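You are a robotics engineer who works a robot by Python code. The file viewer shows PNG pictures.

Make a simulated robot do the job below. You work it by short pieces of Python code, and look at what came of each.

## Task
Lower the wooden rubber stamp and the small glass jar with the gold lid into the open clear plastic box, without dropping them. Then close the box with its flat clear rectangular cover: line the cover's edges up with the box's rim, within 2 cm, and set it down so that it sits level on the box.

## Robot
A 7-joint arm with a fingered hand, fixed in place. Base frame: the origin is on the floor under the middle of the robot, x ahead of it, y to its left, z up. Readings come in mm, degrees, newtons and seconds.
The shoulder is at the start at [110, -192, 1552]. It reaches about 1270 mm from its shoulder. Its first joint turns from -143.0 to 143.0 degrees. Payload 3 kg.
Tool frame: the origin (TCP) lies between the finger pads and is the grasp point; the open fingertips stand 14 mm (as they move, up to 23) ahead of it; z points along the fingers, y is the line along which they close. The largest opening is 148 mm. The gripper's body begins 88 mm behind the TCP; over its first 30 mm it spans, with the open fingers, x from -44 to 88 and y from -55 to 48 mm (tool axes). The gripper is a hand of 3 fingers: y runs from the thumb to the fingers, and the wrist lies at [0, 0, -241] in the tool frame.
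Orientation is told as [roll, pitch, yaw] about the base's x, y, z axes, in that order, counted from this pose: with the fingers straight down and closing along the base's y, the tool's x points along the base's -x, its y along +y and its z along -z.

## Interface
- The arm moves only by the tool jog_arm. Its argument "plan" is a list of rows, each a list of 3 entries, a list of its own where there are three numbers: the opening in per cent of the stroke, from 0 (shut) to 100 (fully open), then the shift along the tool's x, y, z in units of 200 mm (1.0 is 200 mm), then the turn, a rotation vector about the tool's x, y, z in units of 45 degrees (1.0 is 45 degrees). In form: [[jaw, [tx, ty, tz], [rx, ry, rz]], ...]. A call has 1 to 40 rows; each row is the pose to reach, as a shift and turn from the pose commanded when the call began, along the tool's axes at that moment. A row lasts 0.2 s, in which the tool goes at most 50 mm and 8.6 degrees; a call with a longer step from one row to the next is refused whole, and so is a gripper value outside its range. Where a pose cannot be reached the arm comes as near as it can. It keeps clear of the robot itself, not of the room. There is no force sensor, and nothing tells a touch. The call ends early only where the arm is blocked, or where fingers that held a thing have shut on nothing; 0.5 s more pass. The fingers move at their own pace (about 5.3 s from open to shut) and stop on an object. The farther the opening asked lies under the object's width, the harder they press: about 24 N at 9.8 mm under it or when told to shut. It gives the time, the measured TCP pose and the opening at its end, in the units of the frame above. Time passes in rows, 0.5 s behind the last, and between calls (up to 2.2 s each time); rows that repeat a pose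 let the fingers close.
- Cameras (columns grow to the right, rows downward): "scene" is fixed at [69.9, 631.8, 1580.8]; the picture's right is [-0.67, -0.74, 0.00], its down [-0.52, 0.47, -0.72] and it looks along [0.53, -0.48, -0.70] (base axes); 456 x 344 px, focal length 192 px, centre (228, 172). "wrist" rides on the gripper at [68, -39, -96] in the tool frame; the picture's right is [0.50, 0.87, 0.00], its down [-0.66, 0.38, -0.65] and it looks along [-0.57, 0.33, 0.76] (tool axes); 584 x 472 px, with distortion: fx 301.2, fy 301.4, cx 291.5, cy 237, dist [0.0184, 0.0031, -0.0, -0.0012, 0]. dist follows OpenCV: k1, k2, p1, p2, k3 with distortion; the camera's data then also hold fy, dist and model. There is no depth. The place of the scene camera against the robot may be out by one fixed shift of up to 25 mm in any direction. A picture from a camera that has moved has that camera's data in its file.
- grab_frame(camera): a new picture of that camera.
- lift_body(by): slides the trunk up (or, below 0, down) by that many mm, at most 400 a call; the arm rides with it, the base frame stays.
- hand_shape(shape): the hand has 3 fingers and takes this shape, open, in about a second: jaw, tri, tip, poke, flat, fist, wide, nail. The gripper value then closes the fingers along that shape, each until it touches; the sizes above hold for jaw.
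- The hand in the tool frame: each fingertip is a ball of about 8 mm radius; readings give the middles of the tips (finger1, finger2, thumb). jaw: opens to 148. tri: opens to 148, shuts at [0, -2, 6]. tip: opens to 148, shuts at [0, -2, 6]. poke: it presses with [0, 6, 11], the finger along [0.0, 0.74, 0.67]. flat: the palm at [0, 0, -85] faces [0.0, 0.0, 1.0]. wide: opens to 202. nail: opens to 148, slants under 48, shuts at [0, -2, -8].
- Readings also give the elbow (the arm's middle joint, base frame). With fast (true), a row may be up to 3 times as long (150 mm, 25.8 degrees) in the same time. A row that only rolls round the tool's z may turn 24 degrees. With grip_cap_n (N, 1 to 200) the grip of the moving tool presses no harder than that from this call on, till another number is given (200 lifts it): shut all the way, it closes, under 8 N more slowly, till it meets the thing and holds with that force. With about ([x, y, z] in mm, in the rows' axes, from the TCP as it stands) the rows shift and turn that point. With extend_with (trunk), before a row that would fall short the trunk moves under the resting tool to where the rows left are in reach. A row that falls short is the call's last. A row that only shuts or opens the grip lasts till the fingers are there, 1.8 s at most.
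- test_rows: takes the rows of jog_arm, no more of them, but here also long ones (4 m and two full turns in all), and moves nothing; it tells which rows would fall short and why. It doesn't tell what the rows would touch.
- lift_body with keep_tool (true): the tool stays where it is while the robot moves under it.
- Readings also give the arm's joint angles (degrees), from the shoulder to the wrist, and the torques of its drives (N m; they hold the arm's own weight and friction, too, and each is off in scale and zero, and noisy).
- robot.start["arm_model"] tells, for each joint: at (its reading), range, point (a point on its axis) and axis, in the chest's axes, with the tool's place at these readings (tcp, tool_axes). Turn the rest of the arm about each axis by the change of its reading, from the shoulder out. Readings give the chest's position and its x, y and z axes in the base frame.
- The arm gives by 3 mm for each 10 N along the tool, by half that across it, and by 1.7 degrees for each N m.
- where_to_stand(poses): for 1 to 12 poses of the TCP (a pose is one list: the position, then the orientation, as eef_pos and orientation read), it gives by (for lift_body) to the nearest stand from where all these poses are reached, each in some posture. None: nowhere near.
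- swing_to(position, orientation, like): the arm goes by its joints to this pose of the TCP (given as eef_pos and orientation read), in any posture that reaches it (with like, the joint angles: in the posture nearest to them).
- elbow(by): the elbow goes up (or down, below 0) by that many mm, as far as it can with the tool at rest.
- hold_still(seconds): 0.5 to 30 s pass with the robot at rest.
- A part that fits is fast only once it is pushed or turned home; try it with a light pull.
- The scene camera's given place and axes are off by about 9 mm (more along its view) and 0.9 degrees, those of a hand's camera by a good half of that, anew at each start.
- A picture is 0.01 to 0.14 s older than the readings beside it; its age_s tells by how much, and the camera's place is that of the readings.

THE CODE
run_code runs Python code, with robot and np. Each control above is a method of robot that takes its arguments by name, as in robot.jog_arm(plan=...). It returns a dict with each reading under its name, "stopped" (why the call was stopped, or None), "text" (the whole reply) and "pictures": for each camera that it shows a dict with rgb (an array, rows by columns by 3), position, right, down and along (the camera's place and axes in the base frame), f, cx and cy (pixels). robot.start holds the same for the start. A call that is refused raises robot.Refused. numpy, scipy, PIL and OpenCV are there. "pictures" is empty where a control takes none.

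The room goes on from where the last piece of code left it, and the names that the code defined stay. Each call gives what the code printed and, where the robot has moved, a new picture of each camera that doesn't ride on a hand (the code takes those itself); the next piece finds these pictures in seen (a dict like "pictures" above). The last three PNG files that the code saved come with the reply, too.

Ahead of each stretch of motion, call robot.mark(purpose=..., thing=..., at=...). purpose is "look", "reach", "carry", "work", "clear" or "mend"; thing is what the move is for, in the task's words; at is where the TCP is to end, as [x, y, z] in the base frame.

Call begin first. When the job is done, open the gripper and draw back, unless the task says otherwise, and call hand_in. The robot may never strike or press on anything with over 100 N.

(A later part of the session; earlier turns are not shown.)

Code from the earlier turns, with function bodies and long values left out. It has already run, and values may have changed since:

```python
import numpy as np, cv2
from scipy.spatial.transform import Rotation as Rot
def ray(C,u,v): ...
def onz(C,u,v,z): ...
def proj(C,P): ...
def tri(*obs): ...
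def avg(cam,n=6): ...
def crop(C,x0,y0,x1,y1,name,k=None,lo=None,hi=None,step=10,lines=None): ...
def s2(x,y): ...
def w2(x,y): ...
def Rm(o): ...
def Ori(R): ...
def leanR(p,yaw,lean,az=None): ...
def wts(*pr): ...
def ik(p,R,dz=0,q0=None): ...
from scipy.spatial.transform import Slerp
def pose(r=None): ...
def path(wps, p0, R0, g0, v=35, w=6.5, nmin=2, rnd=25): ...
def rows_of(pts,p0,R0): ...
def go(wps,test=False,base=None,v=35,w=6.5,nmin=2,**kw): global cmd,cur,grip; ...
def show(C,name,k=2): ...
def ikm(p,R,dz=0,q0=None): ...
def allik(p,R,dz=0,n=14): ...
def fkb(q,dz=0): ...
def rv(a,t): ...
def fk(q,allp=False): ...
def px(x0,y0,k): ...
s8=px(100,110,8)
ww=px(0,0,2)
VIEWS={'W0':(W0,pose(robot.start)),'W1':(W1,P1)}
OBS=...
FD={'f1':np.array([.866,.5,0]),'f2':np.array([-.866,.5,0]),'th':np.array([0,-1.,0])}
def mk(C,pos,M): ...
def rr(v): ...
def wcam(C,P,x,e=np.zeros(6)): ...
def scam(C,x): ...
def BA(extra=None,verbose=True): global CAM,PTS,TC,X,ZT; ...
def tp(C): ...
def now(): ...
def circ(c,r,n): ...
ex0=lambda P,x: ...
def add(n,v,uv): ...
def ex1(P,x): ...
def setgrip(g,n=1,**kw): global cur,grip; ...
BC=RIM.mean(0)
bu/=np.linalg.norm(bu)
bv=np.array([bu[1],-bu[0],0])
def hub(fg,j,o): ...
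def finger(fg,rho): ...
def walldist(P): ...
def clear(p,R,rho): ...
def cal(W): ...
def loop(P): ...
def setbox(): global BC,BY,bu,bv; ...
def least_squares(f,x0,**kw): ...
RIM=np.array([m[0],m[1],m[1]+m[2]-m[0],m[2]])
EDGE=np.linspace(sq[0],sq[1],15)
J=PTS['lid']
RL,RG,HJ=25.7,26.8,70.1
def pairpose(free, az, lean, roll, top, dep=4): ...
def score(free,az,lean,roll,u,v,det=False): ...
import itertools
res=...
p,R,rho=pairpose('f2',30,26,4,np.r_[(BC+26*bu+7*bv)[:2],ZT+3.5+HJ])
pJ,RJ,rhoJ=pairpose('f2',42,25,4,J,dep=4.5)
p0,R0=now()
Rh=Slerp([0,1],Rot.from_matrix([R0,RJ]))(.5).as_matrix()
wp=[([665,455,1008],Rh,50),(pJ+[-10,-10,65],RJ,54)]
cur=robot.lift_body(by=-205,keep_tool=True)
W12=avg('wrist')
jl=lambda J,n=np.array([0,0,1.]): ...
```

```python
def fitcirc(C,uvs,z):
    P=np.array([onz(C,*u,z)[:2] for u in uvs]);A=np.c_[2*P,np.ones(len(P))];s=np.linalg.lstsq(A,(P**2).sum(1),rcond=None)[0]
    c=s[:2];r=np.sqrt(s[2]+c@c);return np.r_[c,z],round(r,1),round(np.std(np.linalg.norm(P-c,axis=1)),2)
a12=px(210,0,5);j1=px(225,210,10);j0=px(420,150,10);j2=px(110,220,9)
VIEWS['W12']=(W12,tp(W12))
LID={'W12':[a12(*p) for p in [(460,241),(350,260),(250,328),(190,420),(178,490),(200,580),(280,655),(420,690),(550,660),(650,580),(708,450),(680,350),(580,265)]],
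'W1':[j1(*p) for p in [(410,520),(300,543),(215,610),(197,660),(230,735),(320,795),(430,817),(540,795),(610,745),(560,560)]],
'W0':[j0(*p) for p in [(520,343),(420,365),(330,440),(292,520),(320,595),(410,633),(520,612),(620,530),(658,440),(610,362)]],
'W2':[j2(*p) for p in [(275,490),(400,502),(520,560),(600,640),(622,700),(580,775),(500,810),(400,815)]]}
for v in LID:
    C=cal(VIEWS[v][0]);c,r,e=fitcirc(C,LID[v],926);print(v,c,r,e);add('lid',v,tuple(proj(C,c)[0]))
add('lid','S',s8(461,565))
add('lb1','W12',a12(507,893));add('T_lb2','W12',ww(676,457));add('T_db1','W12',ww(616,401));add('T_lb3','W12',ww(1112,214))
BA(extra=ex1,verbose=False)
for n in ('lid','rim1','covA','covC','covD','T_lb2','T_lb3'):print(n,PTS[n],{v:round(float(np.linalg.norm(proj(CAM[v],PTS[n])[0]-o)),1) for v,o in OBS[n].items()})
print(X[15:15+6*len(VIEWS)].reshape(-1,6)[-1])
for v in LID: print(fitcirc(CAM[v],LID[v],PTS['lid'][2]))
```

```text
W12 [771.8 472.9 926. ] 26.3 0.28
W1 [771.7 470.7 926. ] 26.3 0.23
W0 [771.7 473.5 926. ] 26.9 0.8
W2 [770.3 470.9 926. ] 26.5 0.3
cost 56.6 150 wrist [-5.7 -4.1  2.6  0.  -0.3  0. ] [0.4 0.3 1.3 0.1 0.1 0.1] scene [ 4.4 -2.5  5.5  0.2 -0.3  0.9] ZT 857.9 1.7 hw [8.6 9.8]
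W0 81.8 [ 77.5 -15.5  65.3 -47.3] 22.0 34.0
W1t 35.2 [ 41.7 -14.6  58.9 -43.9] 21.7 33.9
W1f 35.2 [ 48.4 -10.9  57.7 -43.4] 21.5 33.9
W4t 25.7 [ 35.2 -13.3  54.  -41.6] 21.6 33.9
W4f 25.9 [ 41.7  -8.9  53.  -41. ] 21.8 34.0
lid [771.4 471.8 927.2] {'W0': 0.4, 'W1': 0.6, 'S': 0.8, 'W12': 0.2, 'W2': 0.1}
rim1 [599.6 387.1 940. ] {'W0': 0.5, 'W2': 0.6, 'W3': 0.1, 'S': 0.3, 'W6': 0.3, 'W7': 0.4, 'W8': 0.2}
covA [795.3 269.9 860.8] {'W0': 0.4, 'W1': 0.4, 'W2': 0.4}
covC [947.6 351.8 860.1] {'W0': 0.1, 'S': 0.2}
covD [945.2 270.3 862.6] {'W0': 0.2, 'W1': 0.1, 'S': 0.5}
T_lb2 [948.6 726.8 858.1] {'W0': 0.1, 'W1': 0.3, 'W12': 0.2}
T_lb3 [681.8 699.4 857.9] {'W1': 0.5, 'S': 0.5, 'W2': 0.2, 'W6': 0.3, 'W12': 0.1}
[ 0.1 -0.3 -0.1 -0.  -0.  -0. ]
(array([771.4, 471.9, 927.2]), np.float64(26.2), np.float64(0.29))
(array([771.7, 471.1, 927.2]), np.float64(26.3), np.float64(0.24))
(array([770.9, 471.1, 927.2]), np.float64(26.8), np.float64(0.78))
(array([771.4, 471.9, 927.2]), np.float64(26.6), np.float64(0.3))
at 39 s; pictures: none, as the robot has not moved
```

```python
J=PTS['lid'];RL=26.3;RG=27.3;HJ=J[2]-ZT
pJ,RJ,rhoJ=pairpose('f2',42,25,3,J,dep=4.5);print(pJ,Ori(RJ),rhoJ)
wp=[(pJ+[0,0,25],RJ,52,16),(pJ,RJ,50,10)]
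go(wp,base=now(),test=True)
go(wp,base=now())
W13=avg('wrist');T13=cur;p,R=tp(W13);print(p,Ori(R))
C=cal(W13)
tipc=lambda C,T,p,R:[circ(p+R@t,8,p+R@t-C['position']) for t in np.array(T['fingertips'])]
crop(C,160,40,460,300,'a.png',k=4,lines=jl(J)+tipc(C,cur,p,R))
print('mid of pinch',p+R@(-FD['f2']*rhoJ/2+[0,0,6])-J)
```

```text
[783.4 481.6 934.7] [ 15.8 -19.8   8.6] 39.66174534379756
8 rows every row is in reach
fingertips at the last pose, as now bent (base frame): [[742.0, 499.0, 923.0], [818.0, 512.0, 951.0], [796.0, 439.0, 919.0]]
8 rows
t: 41.2
eef_pos: [783.4, 481.6, 935.9]
orientation: [15.7, -20.1, 8.6]
gripper_width: 75.0
shape: jaw
fingertips: [[40.0, 22.7, 6.2], [-38.3, 23.0, 5.5], [0.7, -45.7, 5.5]]
joint angles: [-41.7, 26.5, -2.1, 8.5, 0.1, -29.3, -55.8]
joint torques: [0.28, 26.07, -0.46, 5.23, -0.04, 0.42, -0.03]
elbow: [516.7, 206.0, 1150.8]
joints allow a turn about the tool's z of: [230.0, -120.0]
trunk travel left (down, up): [-490.0, 400.0]
chest position: [2.6, 0.2, 1287.9]
chest axes: [[1.0, 0.0, -0.0018], [0.0, 1.0, -0.0004], [0.0018, 0.0004, 1.0]]
[785.5 480.6 935.9] [ 15.7 -19.9   8.6]
a.png k 4 origin 160 40
mid of pinch [ 2.2 -1.  -5.1]
at 41 s; pictures: scene, a.png
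```

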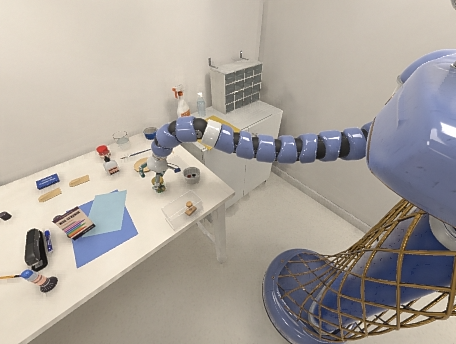

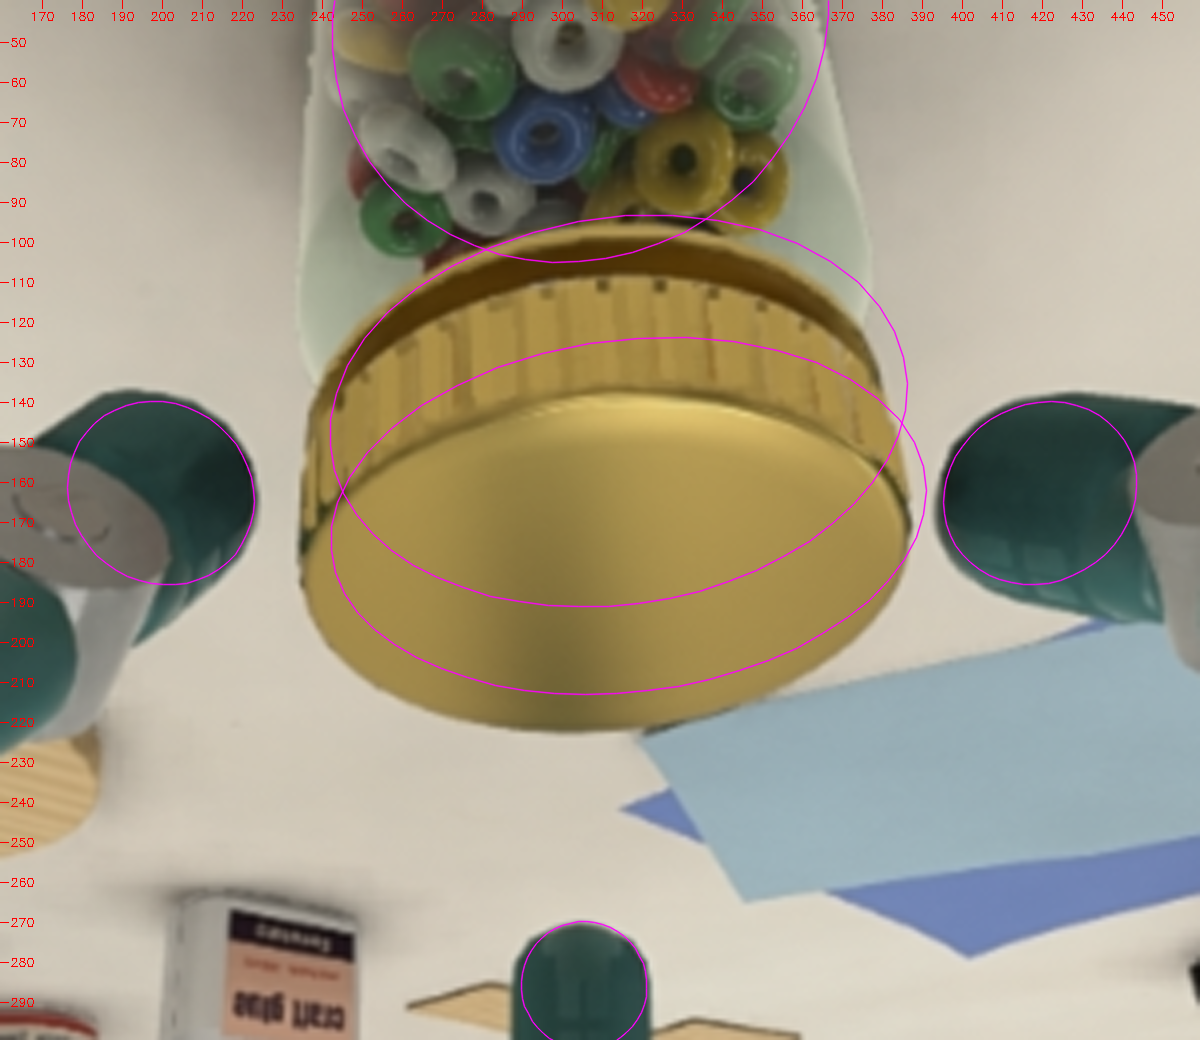

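```python
a13=px(160,40,4)
L13=[a13(*p) for p in [(630,388),(500,412),(400,455),(330,512),(302,575),(325,645),(420,705),(560,732),(680,720),(780,685),(870,615),(910,530),(880,465),(770,405)]]
for z in (924,926,927,928,930):
    c,r,e=fitcirc(C,L13,z);print(c,r,e,'pinch mid - lid',p+R@(-FD['f2']*rhoJ/2+[0,0,6])-c)
```

```text
[779.4 477.3 924. ] 28.9 0.31 pinch mid - lid [-5.8 -6.5 -1.9]
[777.3 475.  926. ] 28.1 0.3 pinch mid - lid [-3.7 -4.2 -3.9]
[776.3 473.8 927. ] 27.6 0.29 pinch mid - lid [-2.7 -3.1 -4.9]
[775.2 472.6 928. ] 27.2 0.29 pinch mid - lid [-1.6 -1.9 -5.9]
[773.1 470.3 930. ] 26.3 0.28 pinch mid - lid [ 0.5  0.4 -7.9]
at 41 s; pictures: none, as the robot has not moved
```

```python
cur=robot.jog_arm(plan=rows_of([(p+[0,0,.5],R,46),(p+[0,0,1],R,42),(p+[0,0,1],R,38)],p,R),grip_cap_n=20);grip=38;print(cur['text'])
W14=avg('wrist',3);T14=cur;p,R=tp(W14);C=cal(W14);print(p)
crop(C,160,40,460,300,'a.png',k=4,lines=tipc(C,cur,p,R))
```

```text
t: 42.7
eef_pos: [784.5, 481.8, 937.6]
orientation: [15.7, -20.1, 8.5]
gripper_width: 54.6
shape: jaw
fingertips: [[28.8, 19.0, 6.7], [-20.7, 12.0, 3.1], [-0.8, -36.9, 6.1]]
joint angles: [-41.6, 26.5, -2.1, 8.5, 0.1, -29.4, -55.8]
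joint torques: [0.37, 25.69, -0.03, 5.44, -0.02, 0.45, -0.04]
elbow: [516.2, 201.8, 1152.2]
joints allow a turn about the tool's z of: [230.0, -120.0]
trunk travel left (down, up): [-490.0, 400.0]
chest position: [2.6, 0.2, 1287.9]
chest axes: [[1.0, 0.0, -0.0018], [0.0, 1.0, -0.0005], [0.0018, 0.0005, 1.0]]
[784.5 480.4 936.5]
a.png k 4 origin 160 40
at 43 s; pictures: scene, a.png
```

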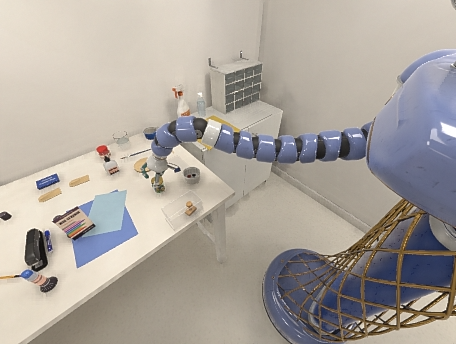

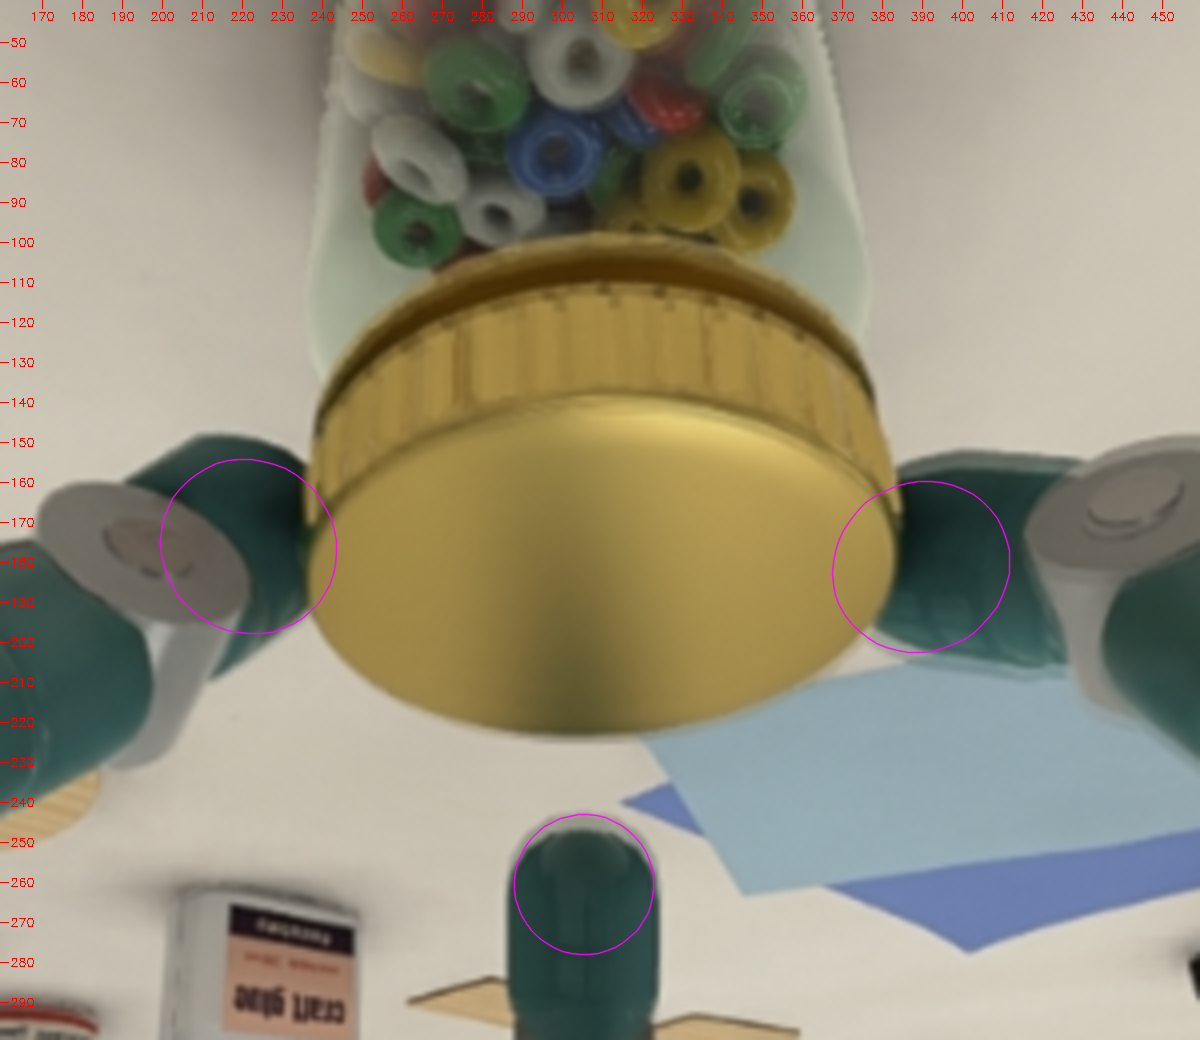

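```python
W14=avg('wrist',3);p,R=tp(W14);C=cal(W14);print(p,W14['sd'])
crop(C,160,0,460,300,'a.png',k=4,lines=tipc(C,cur,p,R));show(W14,'w.png')
S=avg('scene',2);crop(S,130,135,190,200,'b.png',k=14)
print([ (p+R@t-J).round(1) for t in np.array(cur['fingertips'])])
```

```text
[784.5 480.4 936.5] 4.384380815044974
a.png k 4 origin 160 0
b.png k 14 origin 130 135
[array([-16.3,  24.6,  -1.8]), array([30.4, 23.8, 16.6]), array([ 24.2, -23.9,  -5.3])]
at 43 s; pictures: a.png, w.png, b.png
```

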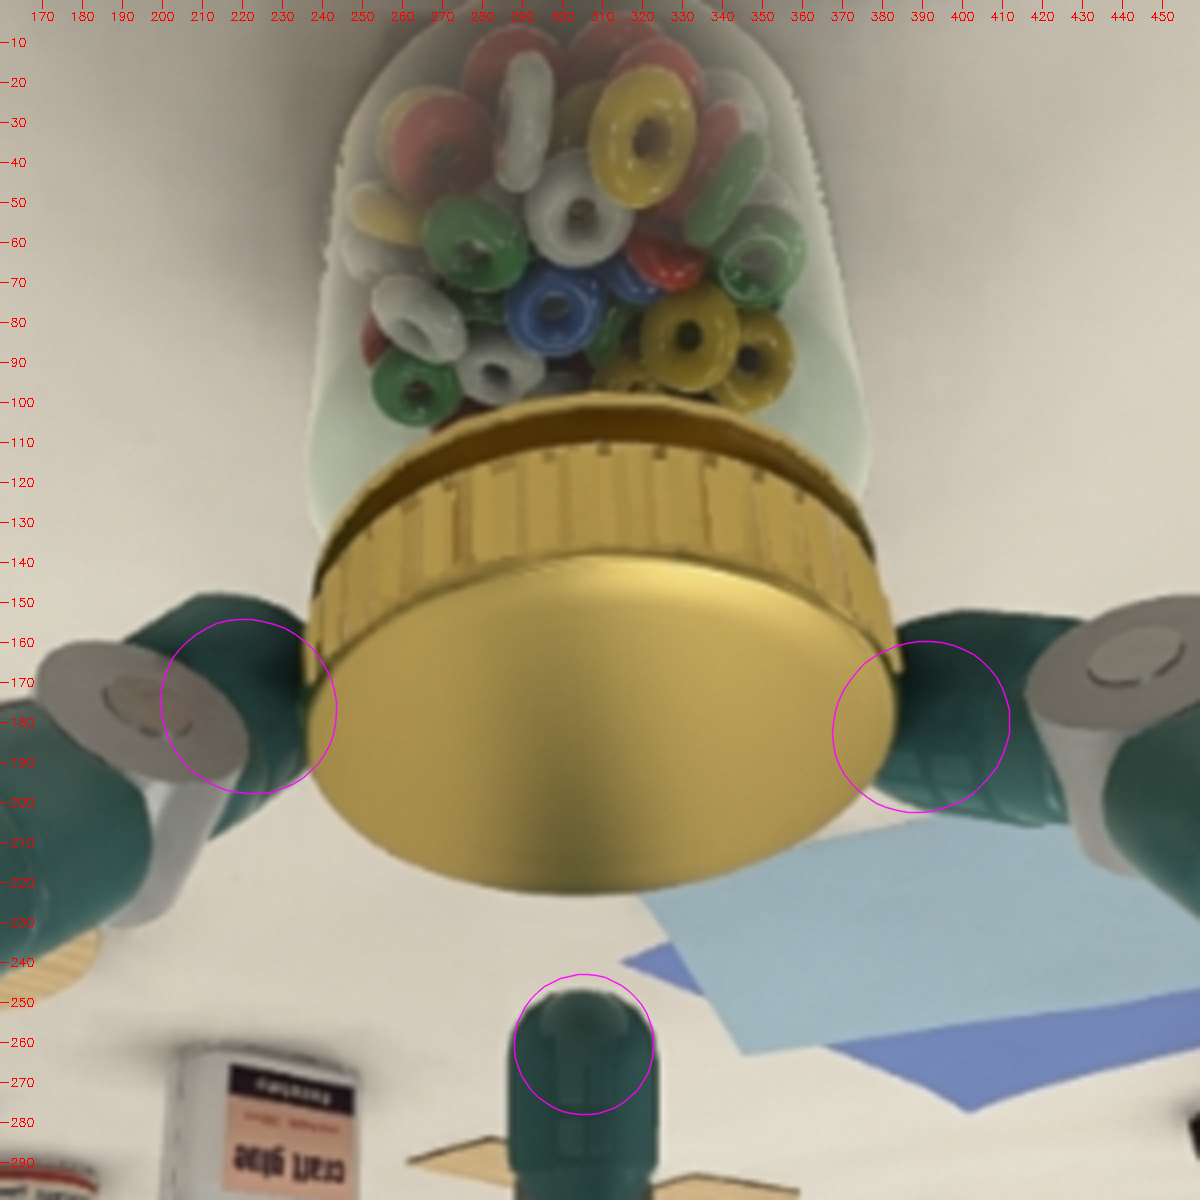

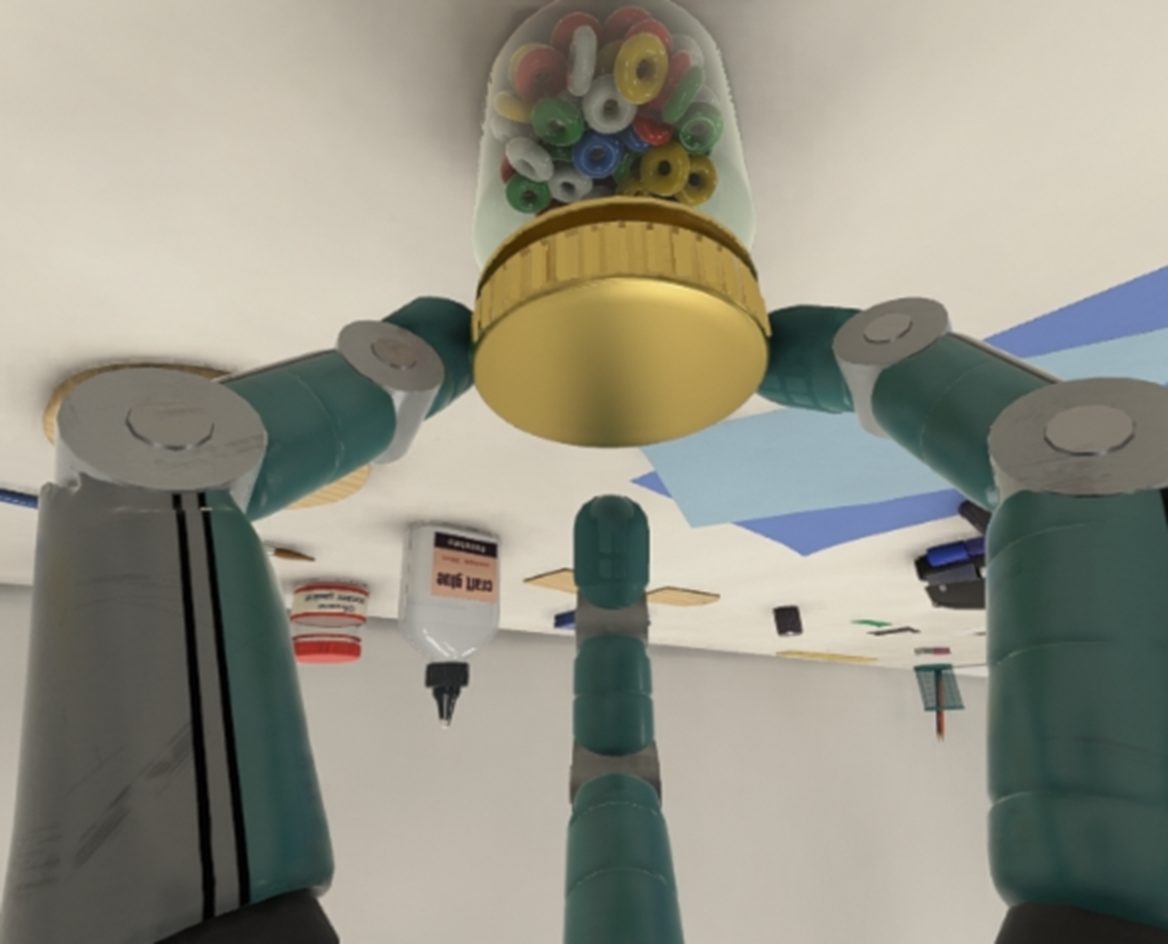

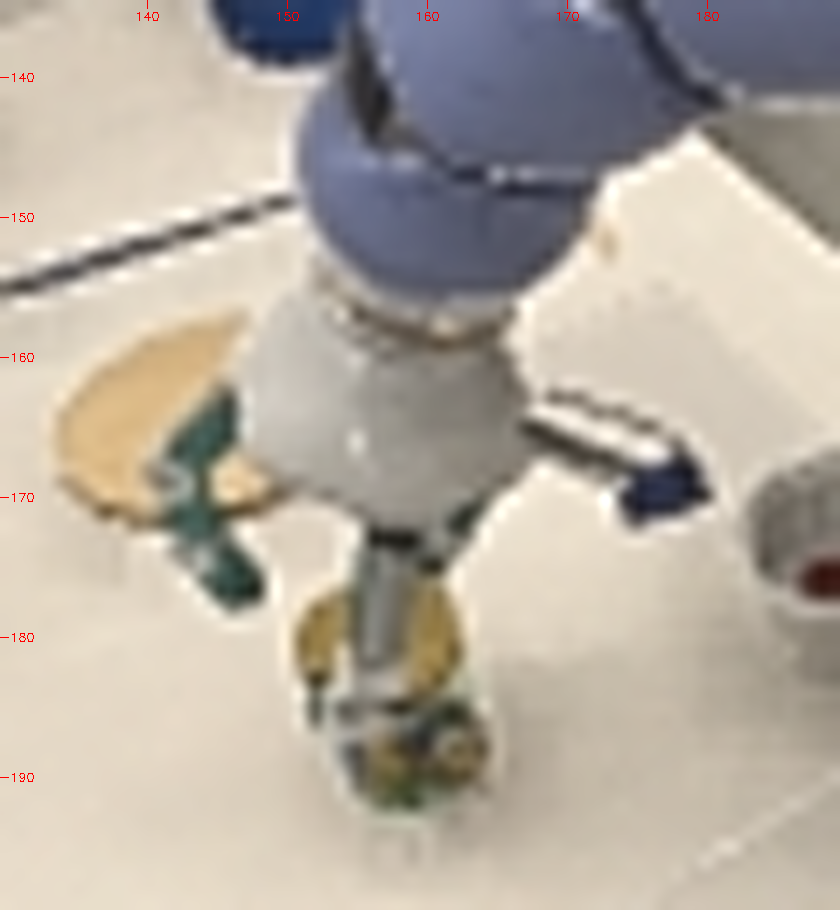

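```python
pG,RG_=tp(W14);pG=(pG+np.array(T14['eef_pos']))/2
robot.mark(purpose='carry',thing='small glass jar with the gold lid',at=[585,495,940])
wp=[(p+[-2,0,22],R,38,8)]
go(wp,base=now())
W15=avg('wrist',2);W15=avg('wrist',3);p,R=tp(W15);C=cal(W15);print(p)
crop(C,160,0,460,300,'a.png',k=4,lines=tipc(C,cur,p,R))
```

```text
5 rows
t: 44.5
eef_pos: [781.4, 480.7, 959.0]
orientation: [15.7, -20.1, 8.5]
gripper_width: 57.1
shape: jaw
fingertips: [[30.7, 18.2, 6.2], [-27.0, 15.6, 4.7], [0.2, -37.4, 6.1]]
joint angles: [-41.5, 26.8, -2.3, 9.0, -0.1, -30.3, -55.6]
joint torques: [0.09, 28.05, -0.49, 7.09, 0.04, 1.07, -0.07]
elbow: [519.9, 206.2, 1163.3]
joints allow a turn about the tool's z of: [230.0, -120.0]
trunk travel left (down, up): [-490.0, 400.0]
chest position: [2.7, 0.2, 1287.9]
chest axes: [[1.0, 0.0, -0.0019], [0.0, 1.0, -0.0005], [0.0019, 0.0005, 1.0]]
[781.5 479.6 958.1]
a.png k 4 origin 160 0
at 45 s; pictures: scene, a.png
```

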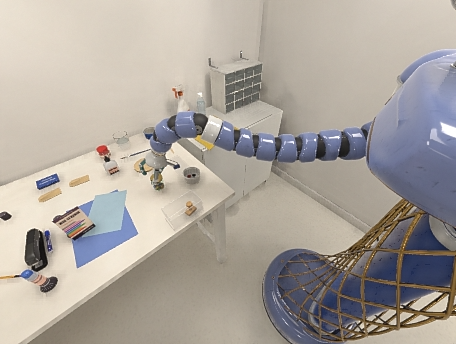

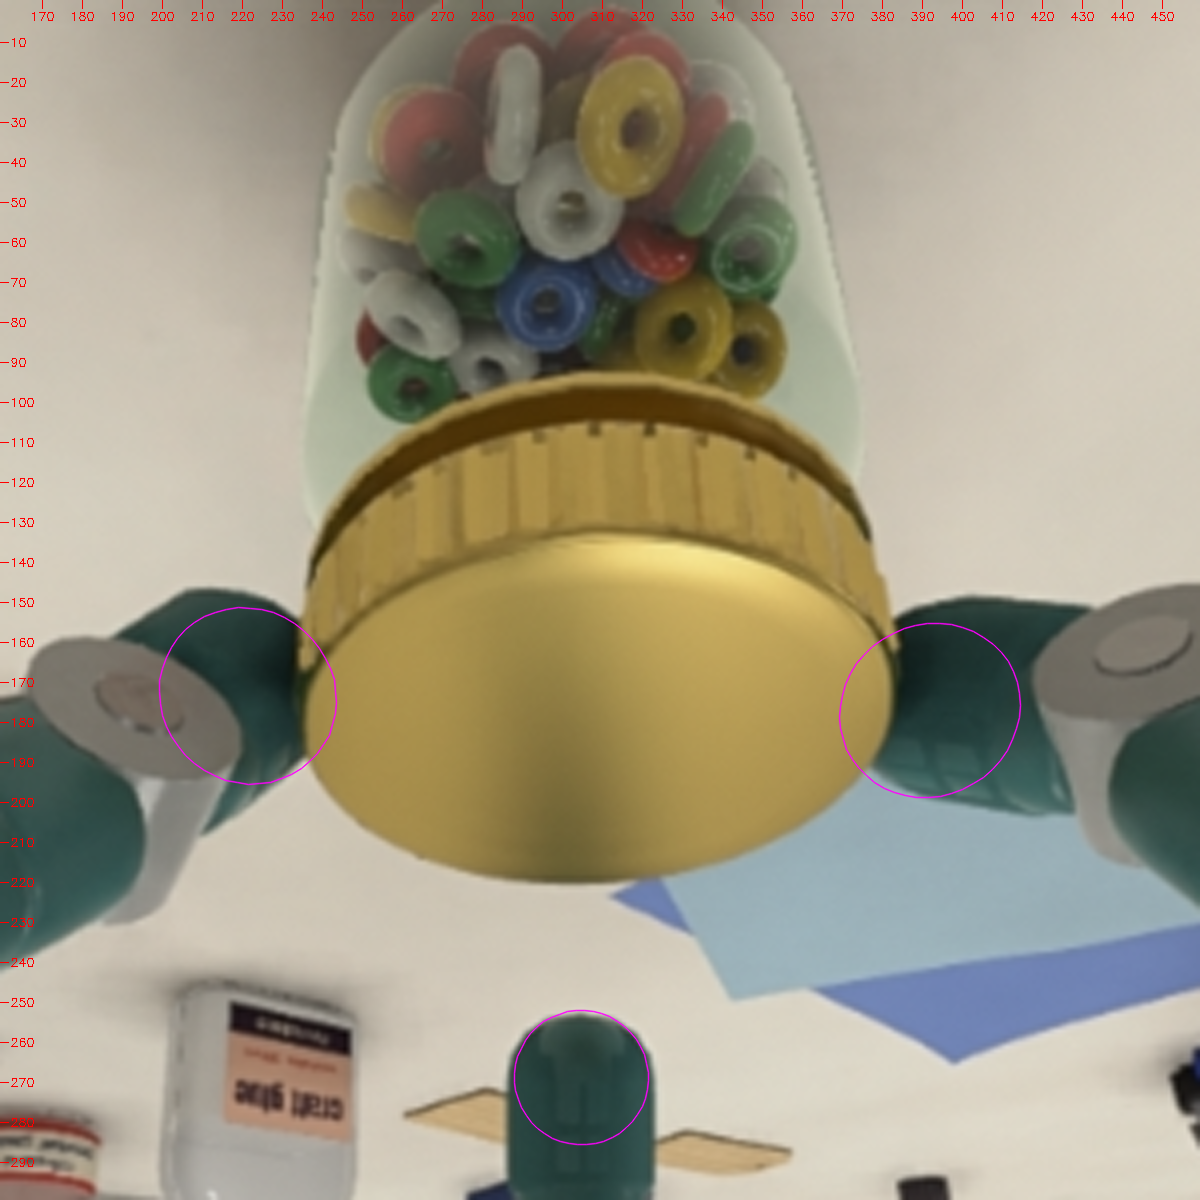

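```python
def shift(A,B,box):
    x0,y0,x1,y1=box;g=lambda C:cv2.cvtColor(C['rgb'],cv2.COLOR_RGB2GRAY)[y0:y1,x0:x1].astype(np.float32)
    return np.round(cv2.phaseCorrelate(g(A),g(B),cv2.createHanningWindow((x1-x0,y1-y0),cv2.CV_32F))[0],2)
W16=avg('wrist',4)
print(shift(W14,W15,(250,10,370,130)),shift(W15,W16,(250,10,370,130))*10,shift(W15,W16,(280,240,330,300)))
# jar top in the tool frame, and its place in the box
p13,R13=tp(W13);JT=R13.T@(np.array([773.6,470.9,929.5])-p13)+R13.T@np.array([-.7,-.7,-2.2]);UPT=R13.T@[0,0,1.];print(JT)
ZR=PTS['rim1'][2];RIM[:,2]=ZR;setbox()
def jarplace(az,u,v,dz=0):
    R=rr([0,0,az-42])@RJ;top=np.r_[(BC+u*bu+v*bv)[:2],0];p=top-R@JT;p[2]=pG[2]+1.3+3.5+dz;return p,R
for az in (15,20,25,30):
  for u,v in ((24,6),(26,7),(28,7)):
    p,R=jarplace(az,u,v);print(az,u,v,p,clear(p,R,{'f1':40,'th':40,'f2':31}),clear(p,R,{'f1':36.5,'th':37,'f2':40})['f2'],round(np.linalg.norm((EDGE-p-R@JT)[:,:2],axis=1).min()-RG,1))
pB,RB=jarplace(22,26,6)
p0=now()[0]
wp=[(p0+[-12,3,45],RJ,38,14),([700,490,1040],rr([0,0,-8])@RJ,38,24),([pB[0]+5,pB[1]+8,1040],RB,38,24),([pB[0]-4,pB[1]+8,1028],RB,38,12)]
pts=go(wp+[(pB,RB,38)],base=now(),test=True)
print([(p+R@(JT-UPT*HJ)).round().tolist() for p,R,g in pts])
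```

```text
[-2.4 -1.9] [-0.  0.] [-0.  0.]
[16.1 -8.9  0.9]
[563.5 461.8 940. ] 91.08299671048063
15 24 6 [585.1 489.4 941.8] {'f1': 0.5, 'f2': 6.6, 'th': 14.2} 15.3 -0.0
15 26 7 [586.  491.4 941.8] {'f1': -1.3, 'f2': 7.4, 'th': 13.2} 16.1 2.0
15 28 7 [586.  493.4 941.8] {'f1': -2.9, 'f2': 7.4, 'th': 13.2} 16.1 4.0
20 24 6 [584.7 490.7 941.8] {'f1': 2.5, 'f2': 5.8, 'th': 11.3} 14.3 -0.0
20 26 7 [585.7 492.8 941.8] {'f1': 0.6, 'f2': 6.6, 'th': 10.3} 15.1 2.0
20 28 7 [585.6 494.8 941.8] {'f1': -1.2, 'f2': 6.6, 'th': 10.3} 15.1 4.0
25 24 6 [584.2 492.1 941.8] {'f1': 4.8, 'f2': 4.8, 'th': 8.5} 13.0 -0.0
25 26 7 [585.2 494.1 941.8] {'f1': 2.9, 'f2': 5.5, 'th': 7.5} 13.8 2.0
25 28 7 [585.1 496.1 941.8] {'f1': 1.0, 'f2': 5.5, 'th': 7.5} 13.8 4.0
30 24 6 [583.6 493.4 941.8] {'f1': 3.0, 'f2': 3.7, 'th': 5.8} 11.4 -0.0
30 26 7 [584.6 495.4 941.8] {'f1': 3.9, 'f2': 4.3, 'th': 4.8} 12.2 2.0
30 28 7 [584.5 497.4 941.8] {'f1': 3.5, 'f2': 4.3, 'th': 4.8} 12.2 4.0
17 rows every row is in reach
fingertips at the last pose, as now bent (base frame): [[559.0, 520.0, 931.0], [614.0, 507.0, 952.0], [583.0, 461.0, 928.0]]
[[768.0, 470.0, 885.0], [765.0, 470.0, 894.0], [762.0, 471.0, 907.0], [754.0, 472.0, 920.0], [740.0, 474.0, 932.0], [721.0, 477.0, 944.0], [699.0, 480.0, 954.0], [677.0, 483.0, 960.0], [653.0, 486.0, 962.0], [629.0, 489.0, 962.0], [605.0, 492.0, 962.0], [585.0, 494.0, 960.0], [572.0, 495.0, 950.0], [567.0, 494.0, 929.0], [567.0, 491.0, 899.0], [568.0, 489.0, 876.0], [569.0, 488.0, 864.0]]
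at 45 s; pictures: scene
```

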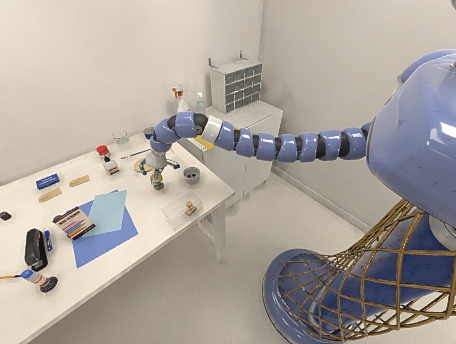

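```python
pB,RB=jarplace(28,26.5,6)
wp=[(p0+[-12,3,45],RJ,38,13),([700,490,1040],rr([0,0,-6])@RJ,38,20),([pB[0]+5,pB[1]+6,1040],RB,38,20),([pB[0]-4,pB[1]+6,1028],RB,38,8)]
go(wp,base=now(),test=True)
go(wp,base=now())
_=avg('wrist',1);W17=avg('wrist',4);T17=cur;p,R=tp(W17);C=cal(W17);print(p,shift(W16,W17,(250,10,370,130)))
crop(C,0,0,584,472,'a.png',k=2,step=50,lines=[loop(RIM)]+jl(p+R@JT,R@UPT))
S=scam(avg('scene',2),X);crop(S,130,150,220,240,'b.png',k=12,lines=[loop(RIM)]+jl(p+R@JT,R@UPT))
```

```text
18 rows every row is in reach
fingertips at the last pose, as now bent (base frame): [[552.0, 526.0, 1017.0], [608.0, 518.0, 1038.0], [582.0, 469.0, 1014.0]]
18 rows
t: 49.1
eef_pos: [580.7, 502.4, 1027.6]
orientation: [15.8, -19.7, -5.6]
gripper_width: 57.0
shape: jaw
fingertips: [[30.7, 18.2, 6.2], [-28.5, 15.7, 4.7], [0.2, -37.4, 6.1]]
joint angles: [-28.6, 23.0, -27.3, 15.8, -38.0, -38.2, -32.8]
joint torques: [-0.34, 20.4, -3.98, 6.25, -0.3, 0.86, -0.04]
elbow: [351.8, 240.1, 1164.0]
joints allow a turn about the tool's z of: [210.0, -150.0]
trunk travel left (down, up): [-490.0, 400.0]
chest position: [1.6, 0.8, 1286.3]
chest axes: [[1.0, 0.0, -0.0014], [0.0, 1.0, -0.0005], [0.0014, 0.0005, 1.0]]
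[ 580.2  501.9 1026.8] [2.  0.9]
a.png k 2 origin 0 0
b.png k 12 origin 130 150
at 49 s; pictures: scene, a.png, b.png
```

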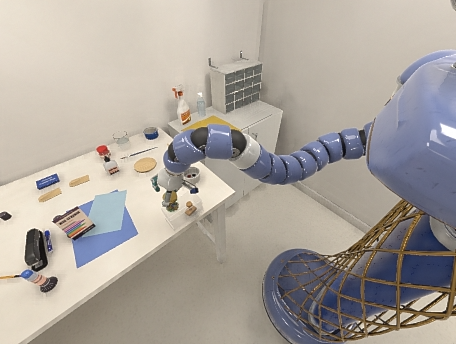

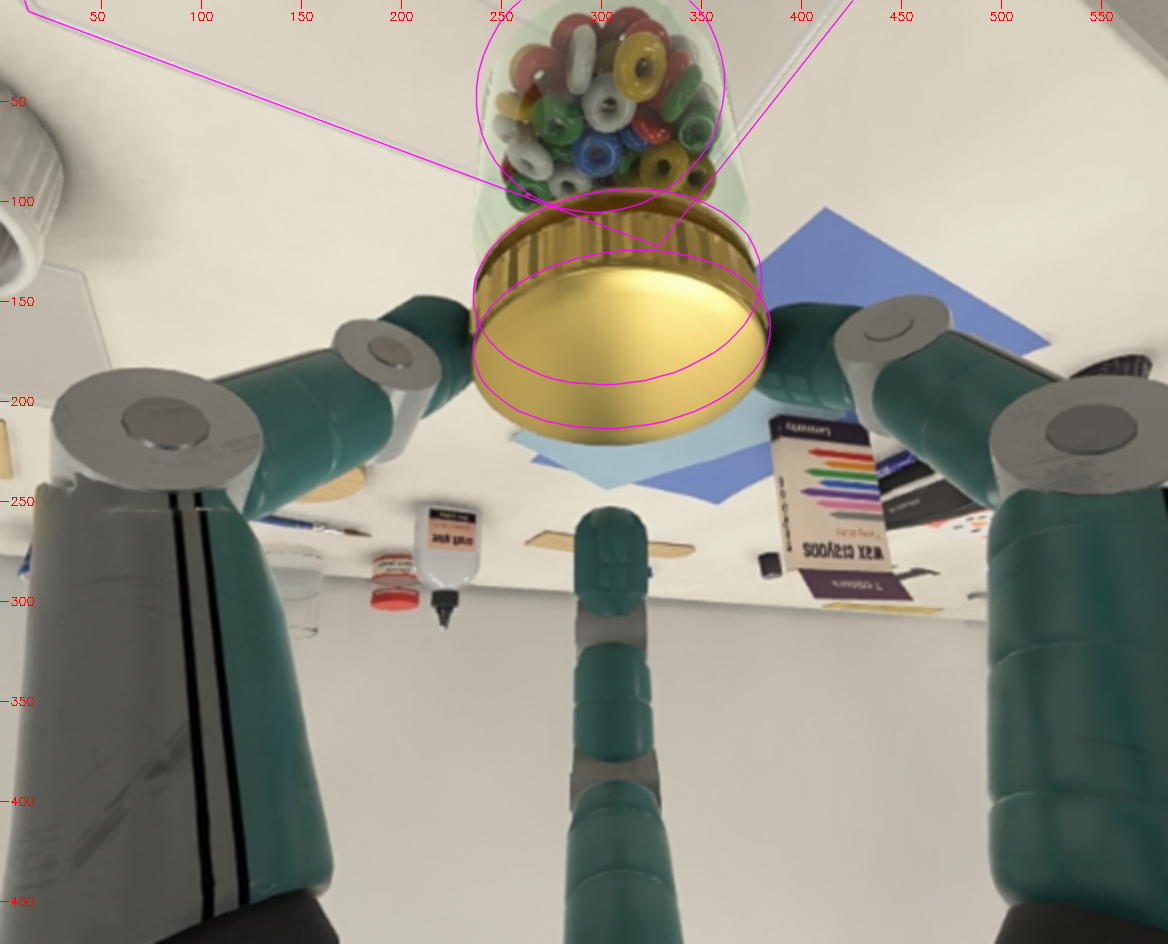

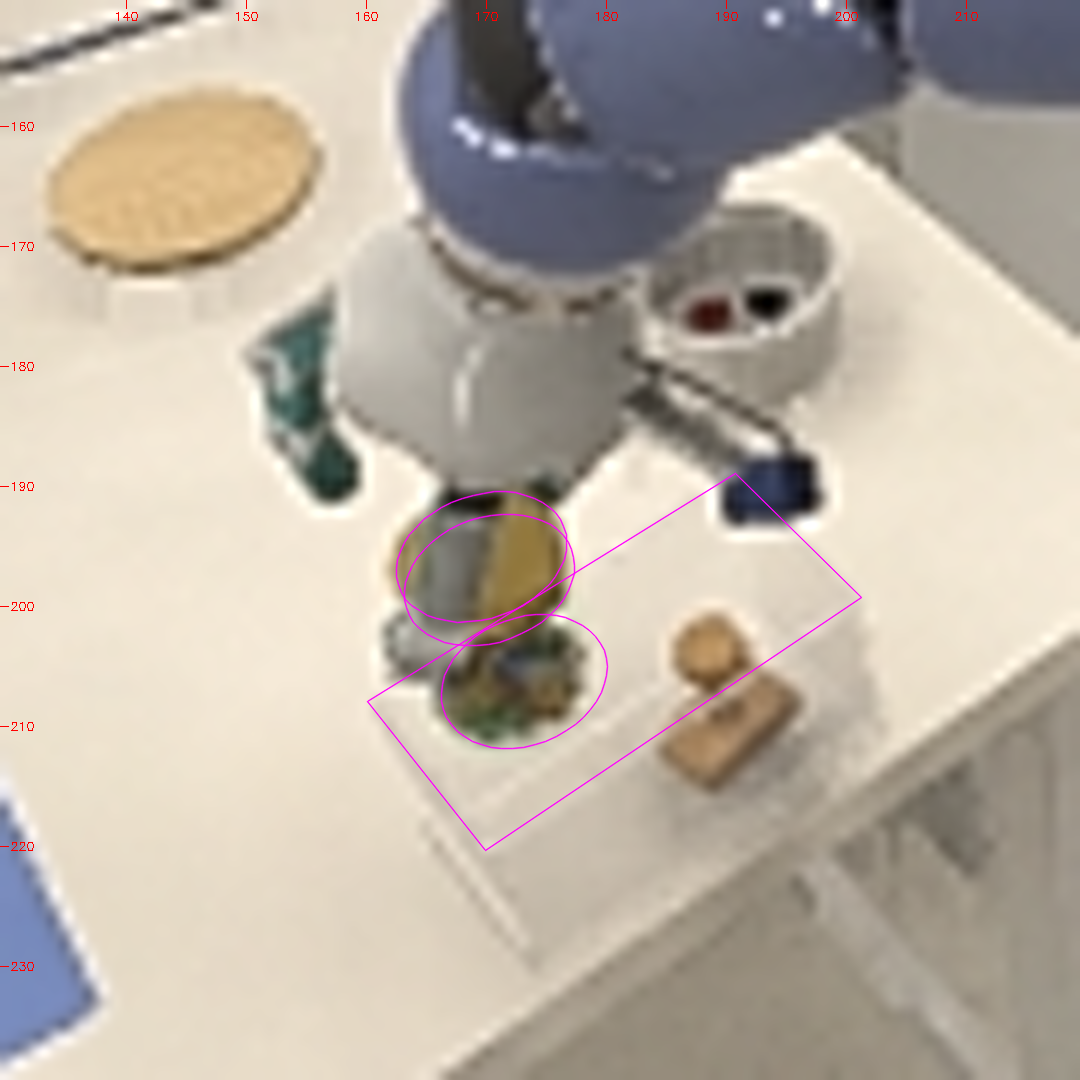

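```python
def both(): 
    p,R=now();return (p+np.array(cur['eef_pos']))/2,Rot.from_matrix([R,Rm(cur['orientation'])]).mean().as_matrix()
pB2=pB+[-1,-.5,0]
wp=[([pB2[0]-4,pB2[1]+5,972],RB,38,14),(pB2+[-1,1,10],RB,38,8),(pB2,RB,38,4)]
go(wp,base=both(),test=True)
go(wp,base=both())
_=avg('wrist',1);W18=avg('wrist',4);T18=cur;p,R=tp(W18);C=cal(W18);print(pB2,p,shift(W17,W18,(250,10,370,130)),shift(W14,W18,(250,10,370,130)))
crop(C,0,0,584,472,'a.png',k=2,step=50,lines=[loop(RIM)])
S=scam(avg('scene',2),X);crop(S,130,150,220,240,'b.png',k=12,lines=[loop(RIM)])
```

```text
12 rows every row is in reach
fingertips at the last pose, as now bent (base frame): [[556.0, 518.0, 932.0], [611.0, 511.0, 953.0], [585.0, 461.0, 929.0]]
12 rows
t: 52.1
eef_pos: [582.6, 495.7, 944.7]
orientation: [15.9, -20.2, -5.4]
gripper_width: 57.0
shape: jaw
fingertips: [[30.7, 18.2, 6.2], [-28.5, 15.7, 4.7], [0.2, -37.4, 6.1]]
joint angles: [-25.5, 19.8, -29.9, 15.3, -45.0, -35.0, -34.2]
joint torques: [-0.27, 20.21, -6.66, 5.35, -0.47, 1.01, -0.03]
elbow: [340.9, 229.7, 1104.4]
joints allow a turn about the tool's z of: [210.0, -140.0]
trunk travel left (down, up): [-490.0, 400.0]
chest position: [1.6, 0.8, 1286.0]
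chest axes: [[1.0, 0.0, -0.0013], [0.0, 1.0, -0.0005], [0.0013, 0.0005, 1.0]]
[582.8 494.9 941.8] [584.  495.8 943.1] [-0.1  0.3] [-0.6  0.4]
a.png k 2 origin 0 0
b.png k 12 origin 130 150
at 52 s; pictures: scene, a.png, b.png
```

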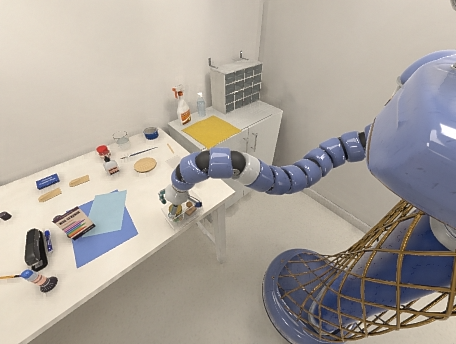

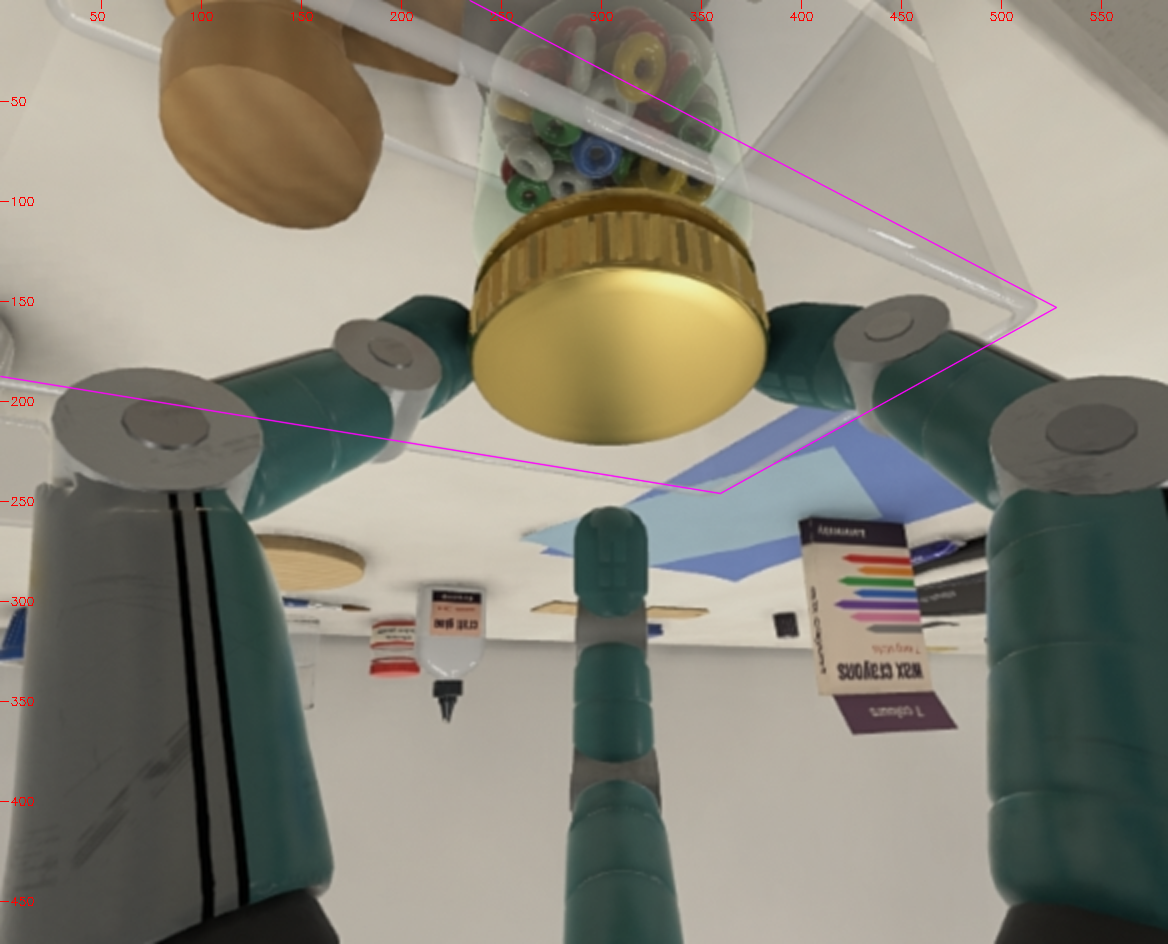

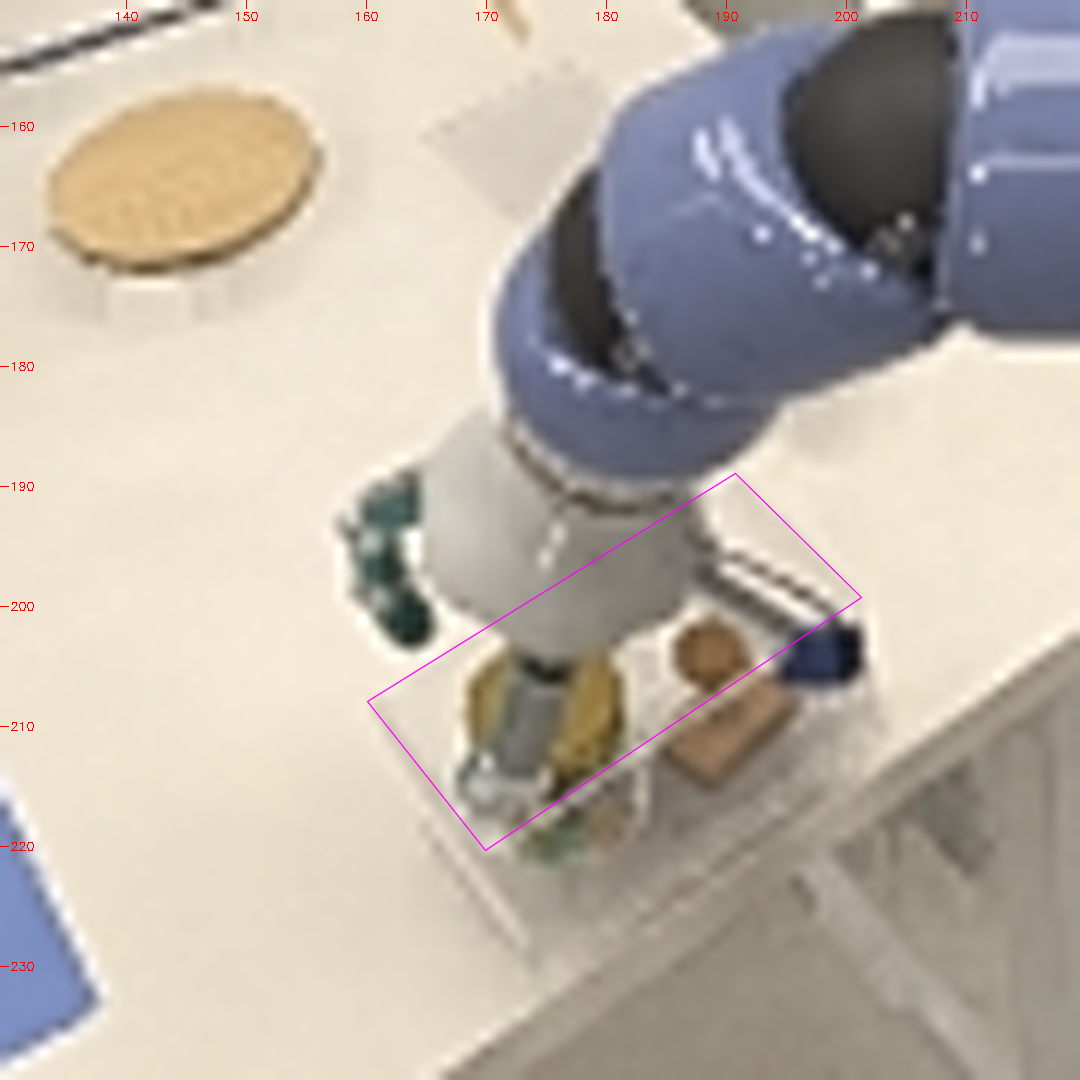

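```python
for z in (938,940,942):
  print(z)
  for nm,q in (('near',(400,35)),('near',(600,117)),('near',(880,237)),('corner',(1031,303)),('end',(960,345)),('end',(790,445)),('corner',(718,488)),('far',(560,470)),('far',(450,452)),('far',(20,385))):
    P=onz(C,*ww(*q),z);print(' ',nm,round((P-BC)@bu,1),round((P-BC)@bv,1),end=';')
print()
for nm,q in (('T_db2',None),('T_lb3',(836,447)),('lb1',(522,538)),('T_db1',(539,552))):
    if q: print(nm,proj(C,PTS[nm])[0]-ww(*q))
crop(C,180,0,584,300,'a.png',k=3,step=20,lo=60,hi=240)
```

```text
938
  near -19.7 -35.3;  near -0.2 -36.1;  near 40.5 -36.7;  corner 73.6 -36.9;  end 73.9 -25.6;  end 74.7 14.2;  corner 75.4 40.5;  far 32.4 44.6;  far 6.3 44.4;  far -63.6 44.9;940
  near -19.8 -36.5;  near -1.0 -37.3;  near 38.3 -37.9;  corner 70.3 -38.1;  end 70.6 -27.2;  end 71.3 11.2;  corner 72.0 36.6;  far 30.4 40.6;  far 5.3 40.3;  far -62.2 40.8;942
  near -19.9 -37.8;  near -1.8 -38.5;  near 36.1 -39.1;  corner 66.9 -39.3;  end 67.2 -28.8;  end 67.9 8.2;  corner 68.6 32.7;  far 28.5 36.5;  far 4.3 36.3;  far -60.7 36.8;
T_lb3 [ 1.5 -1.5]
lb1 [ 1.5 -1.4]
T_db1 [ 1.9 -0. ]
a.png k 3 origin 180 0
at 52 s; pictures: a.png
```

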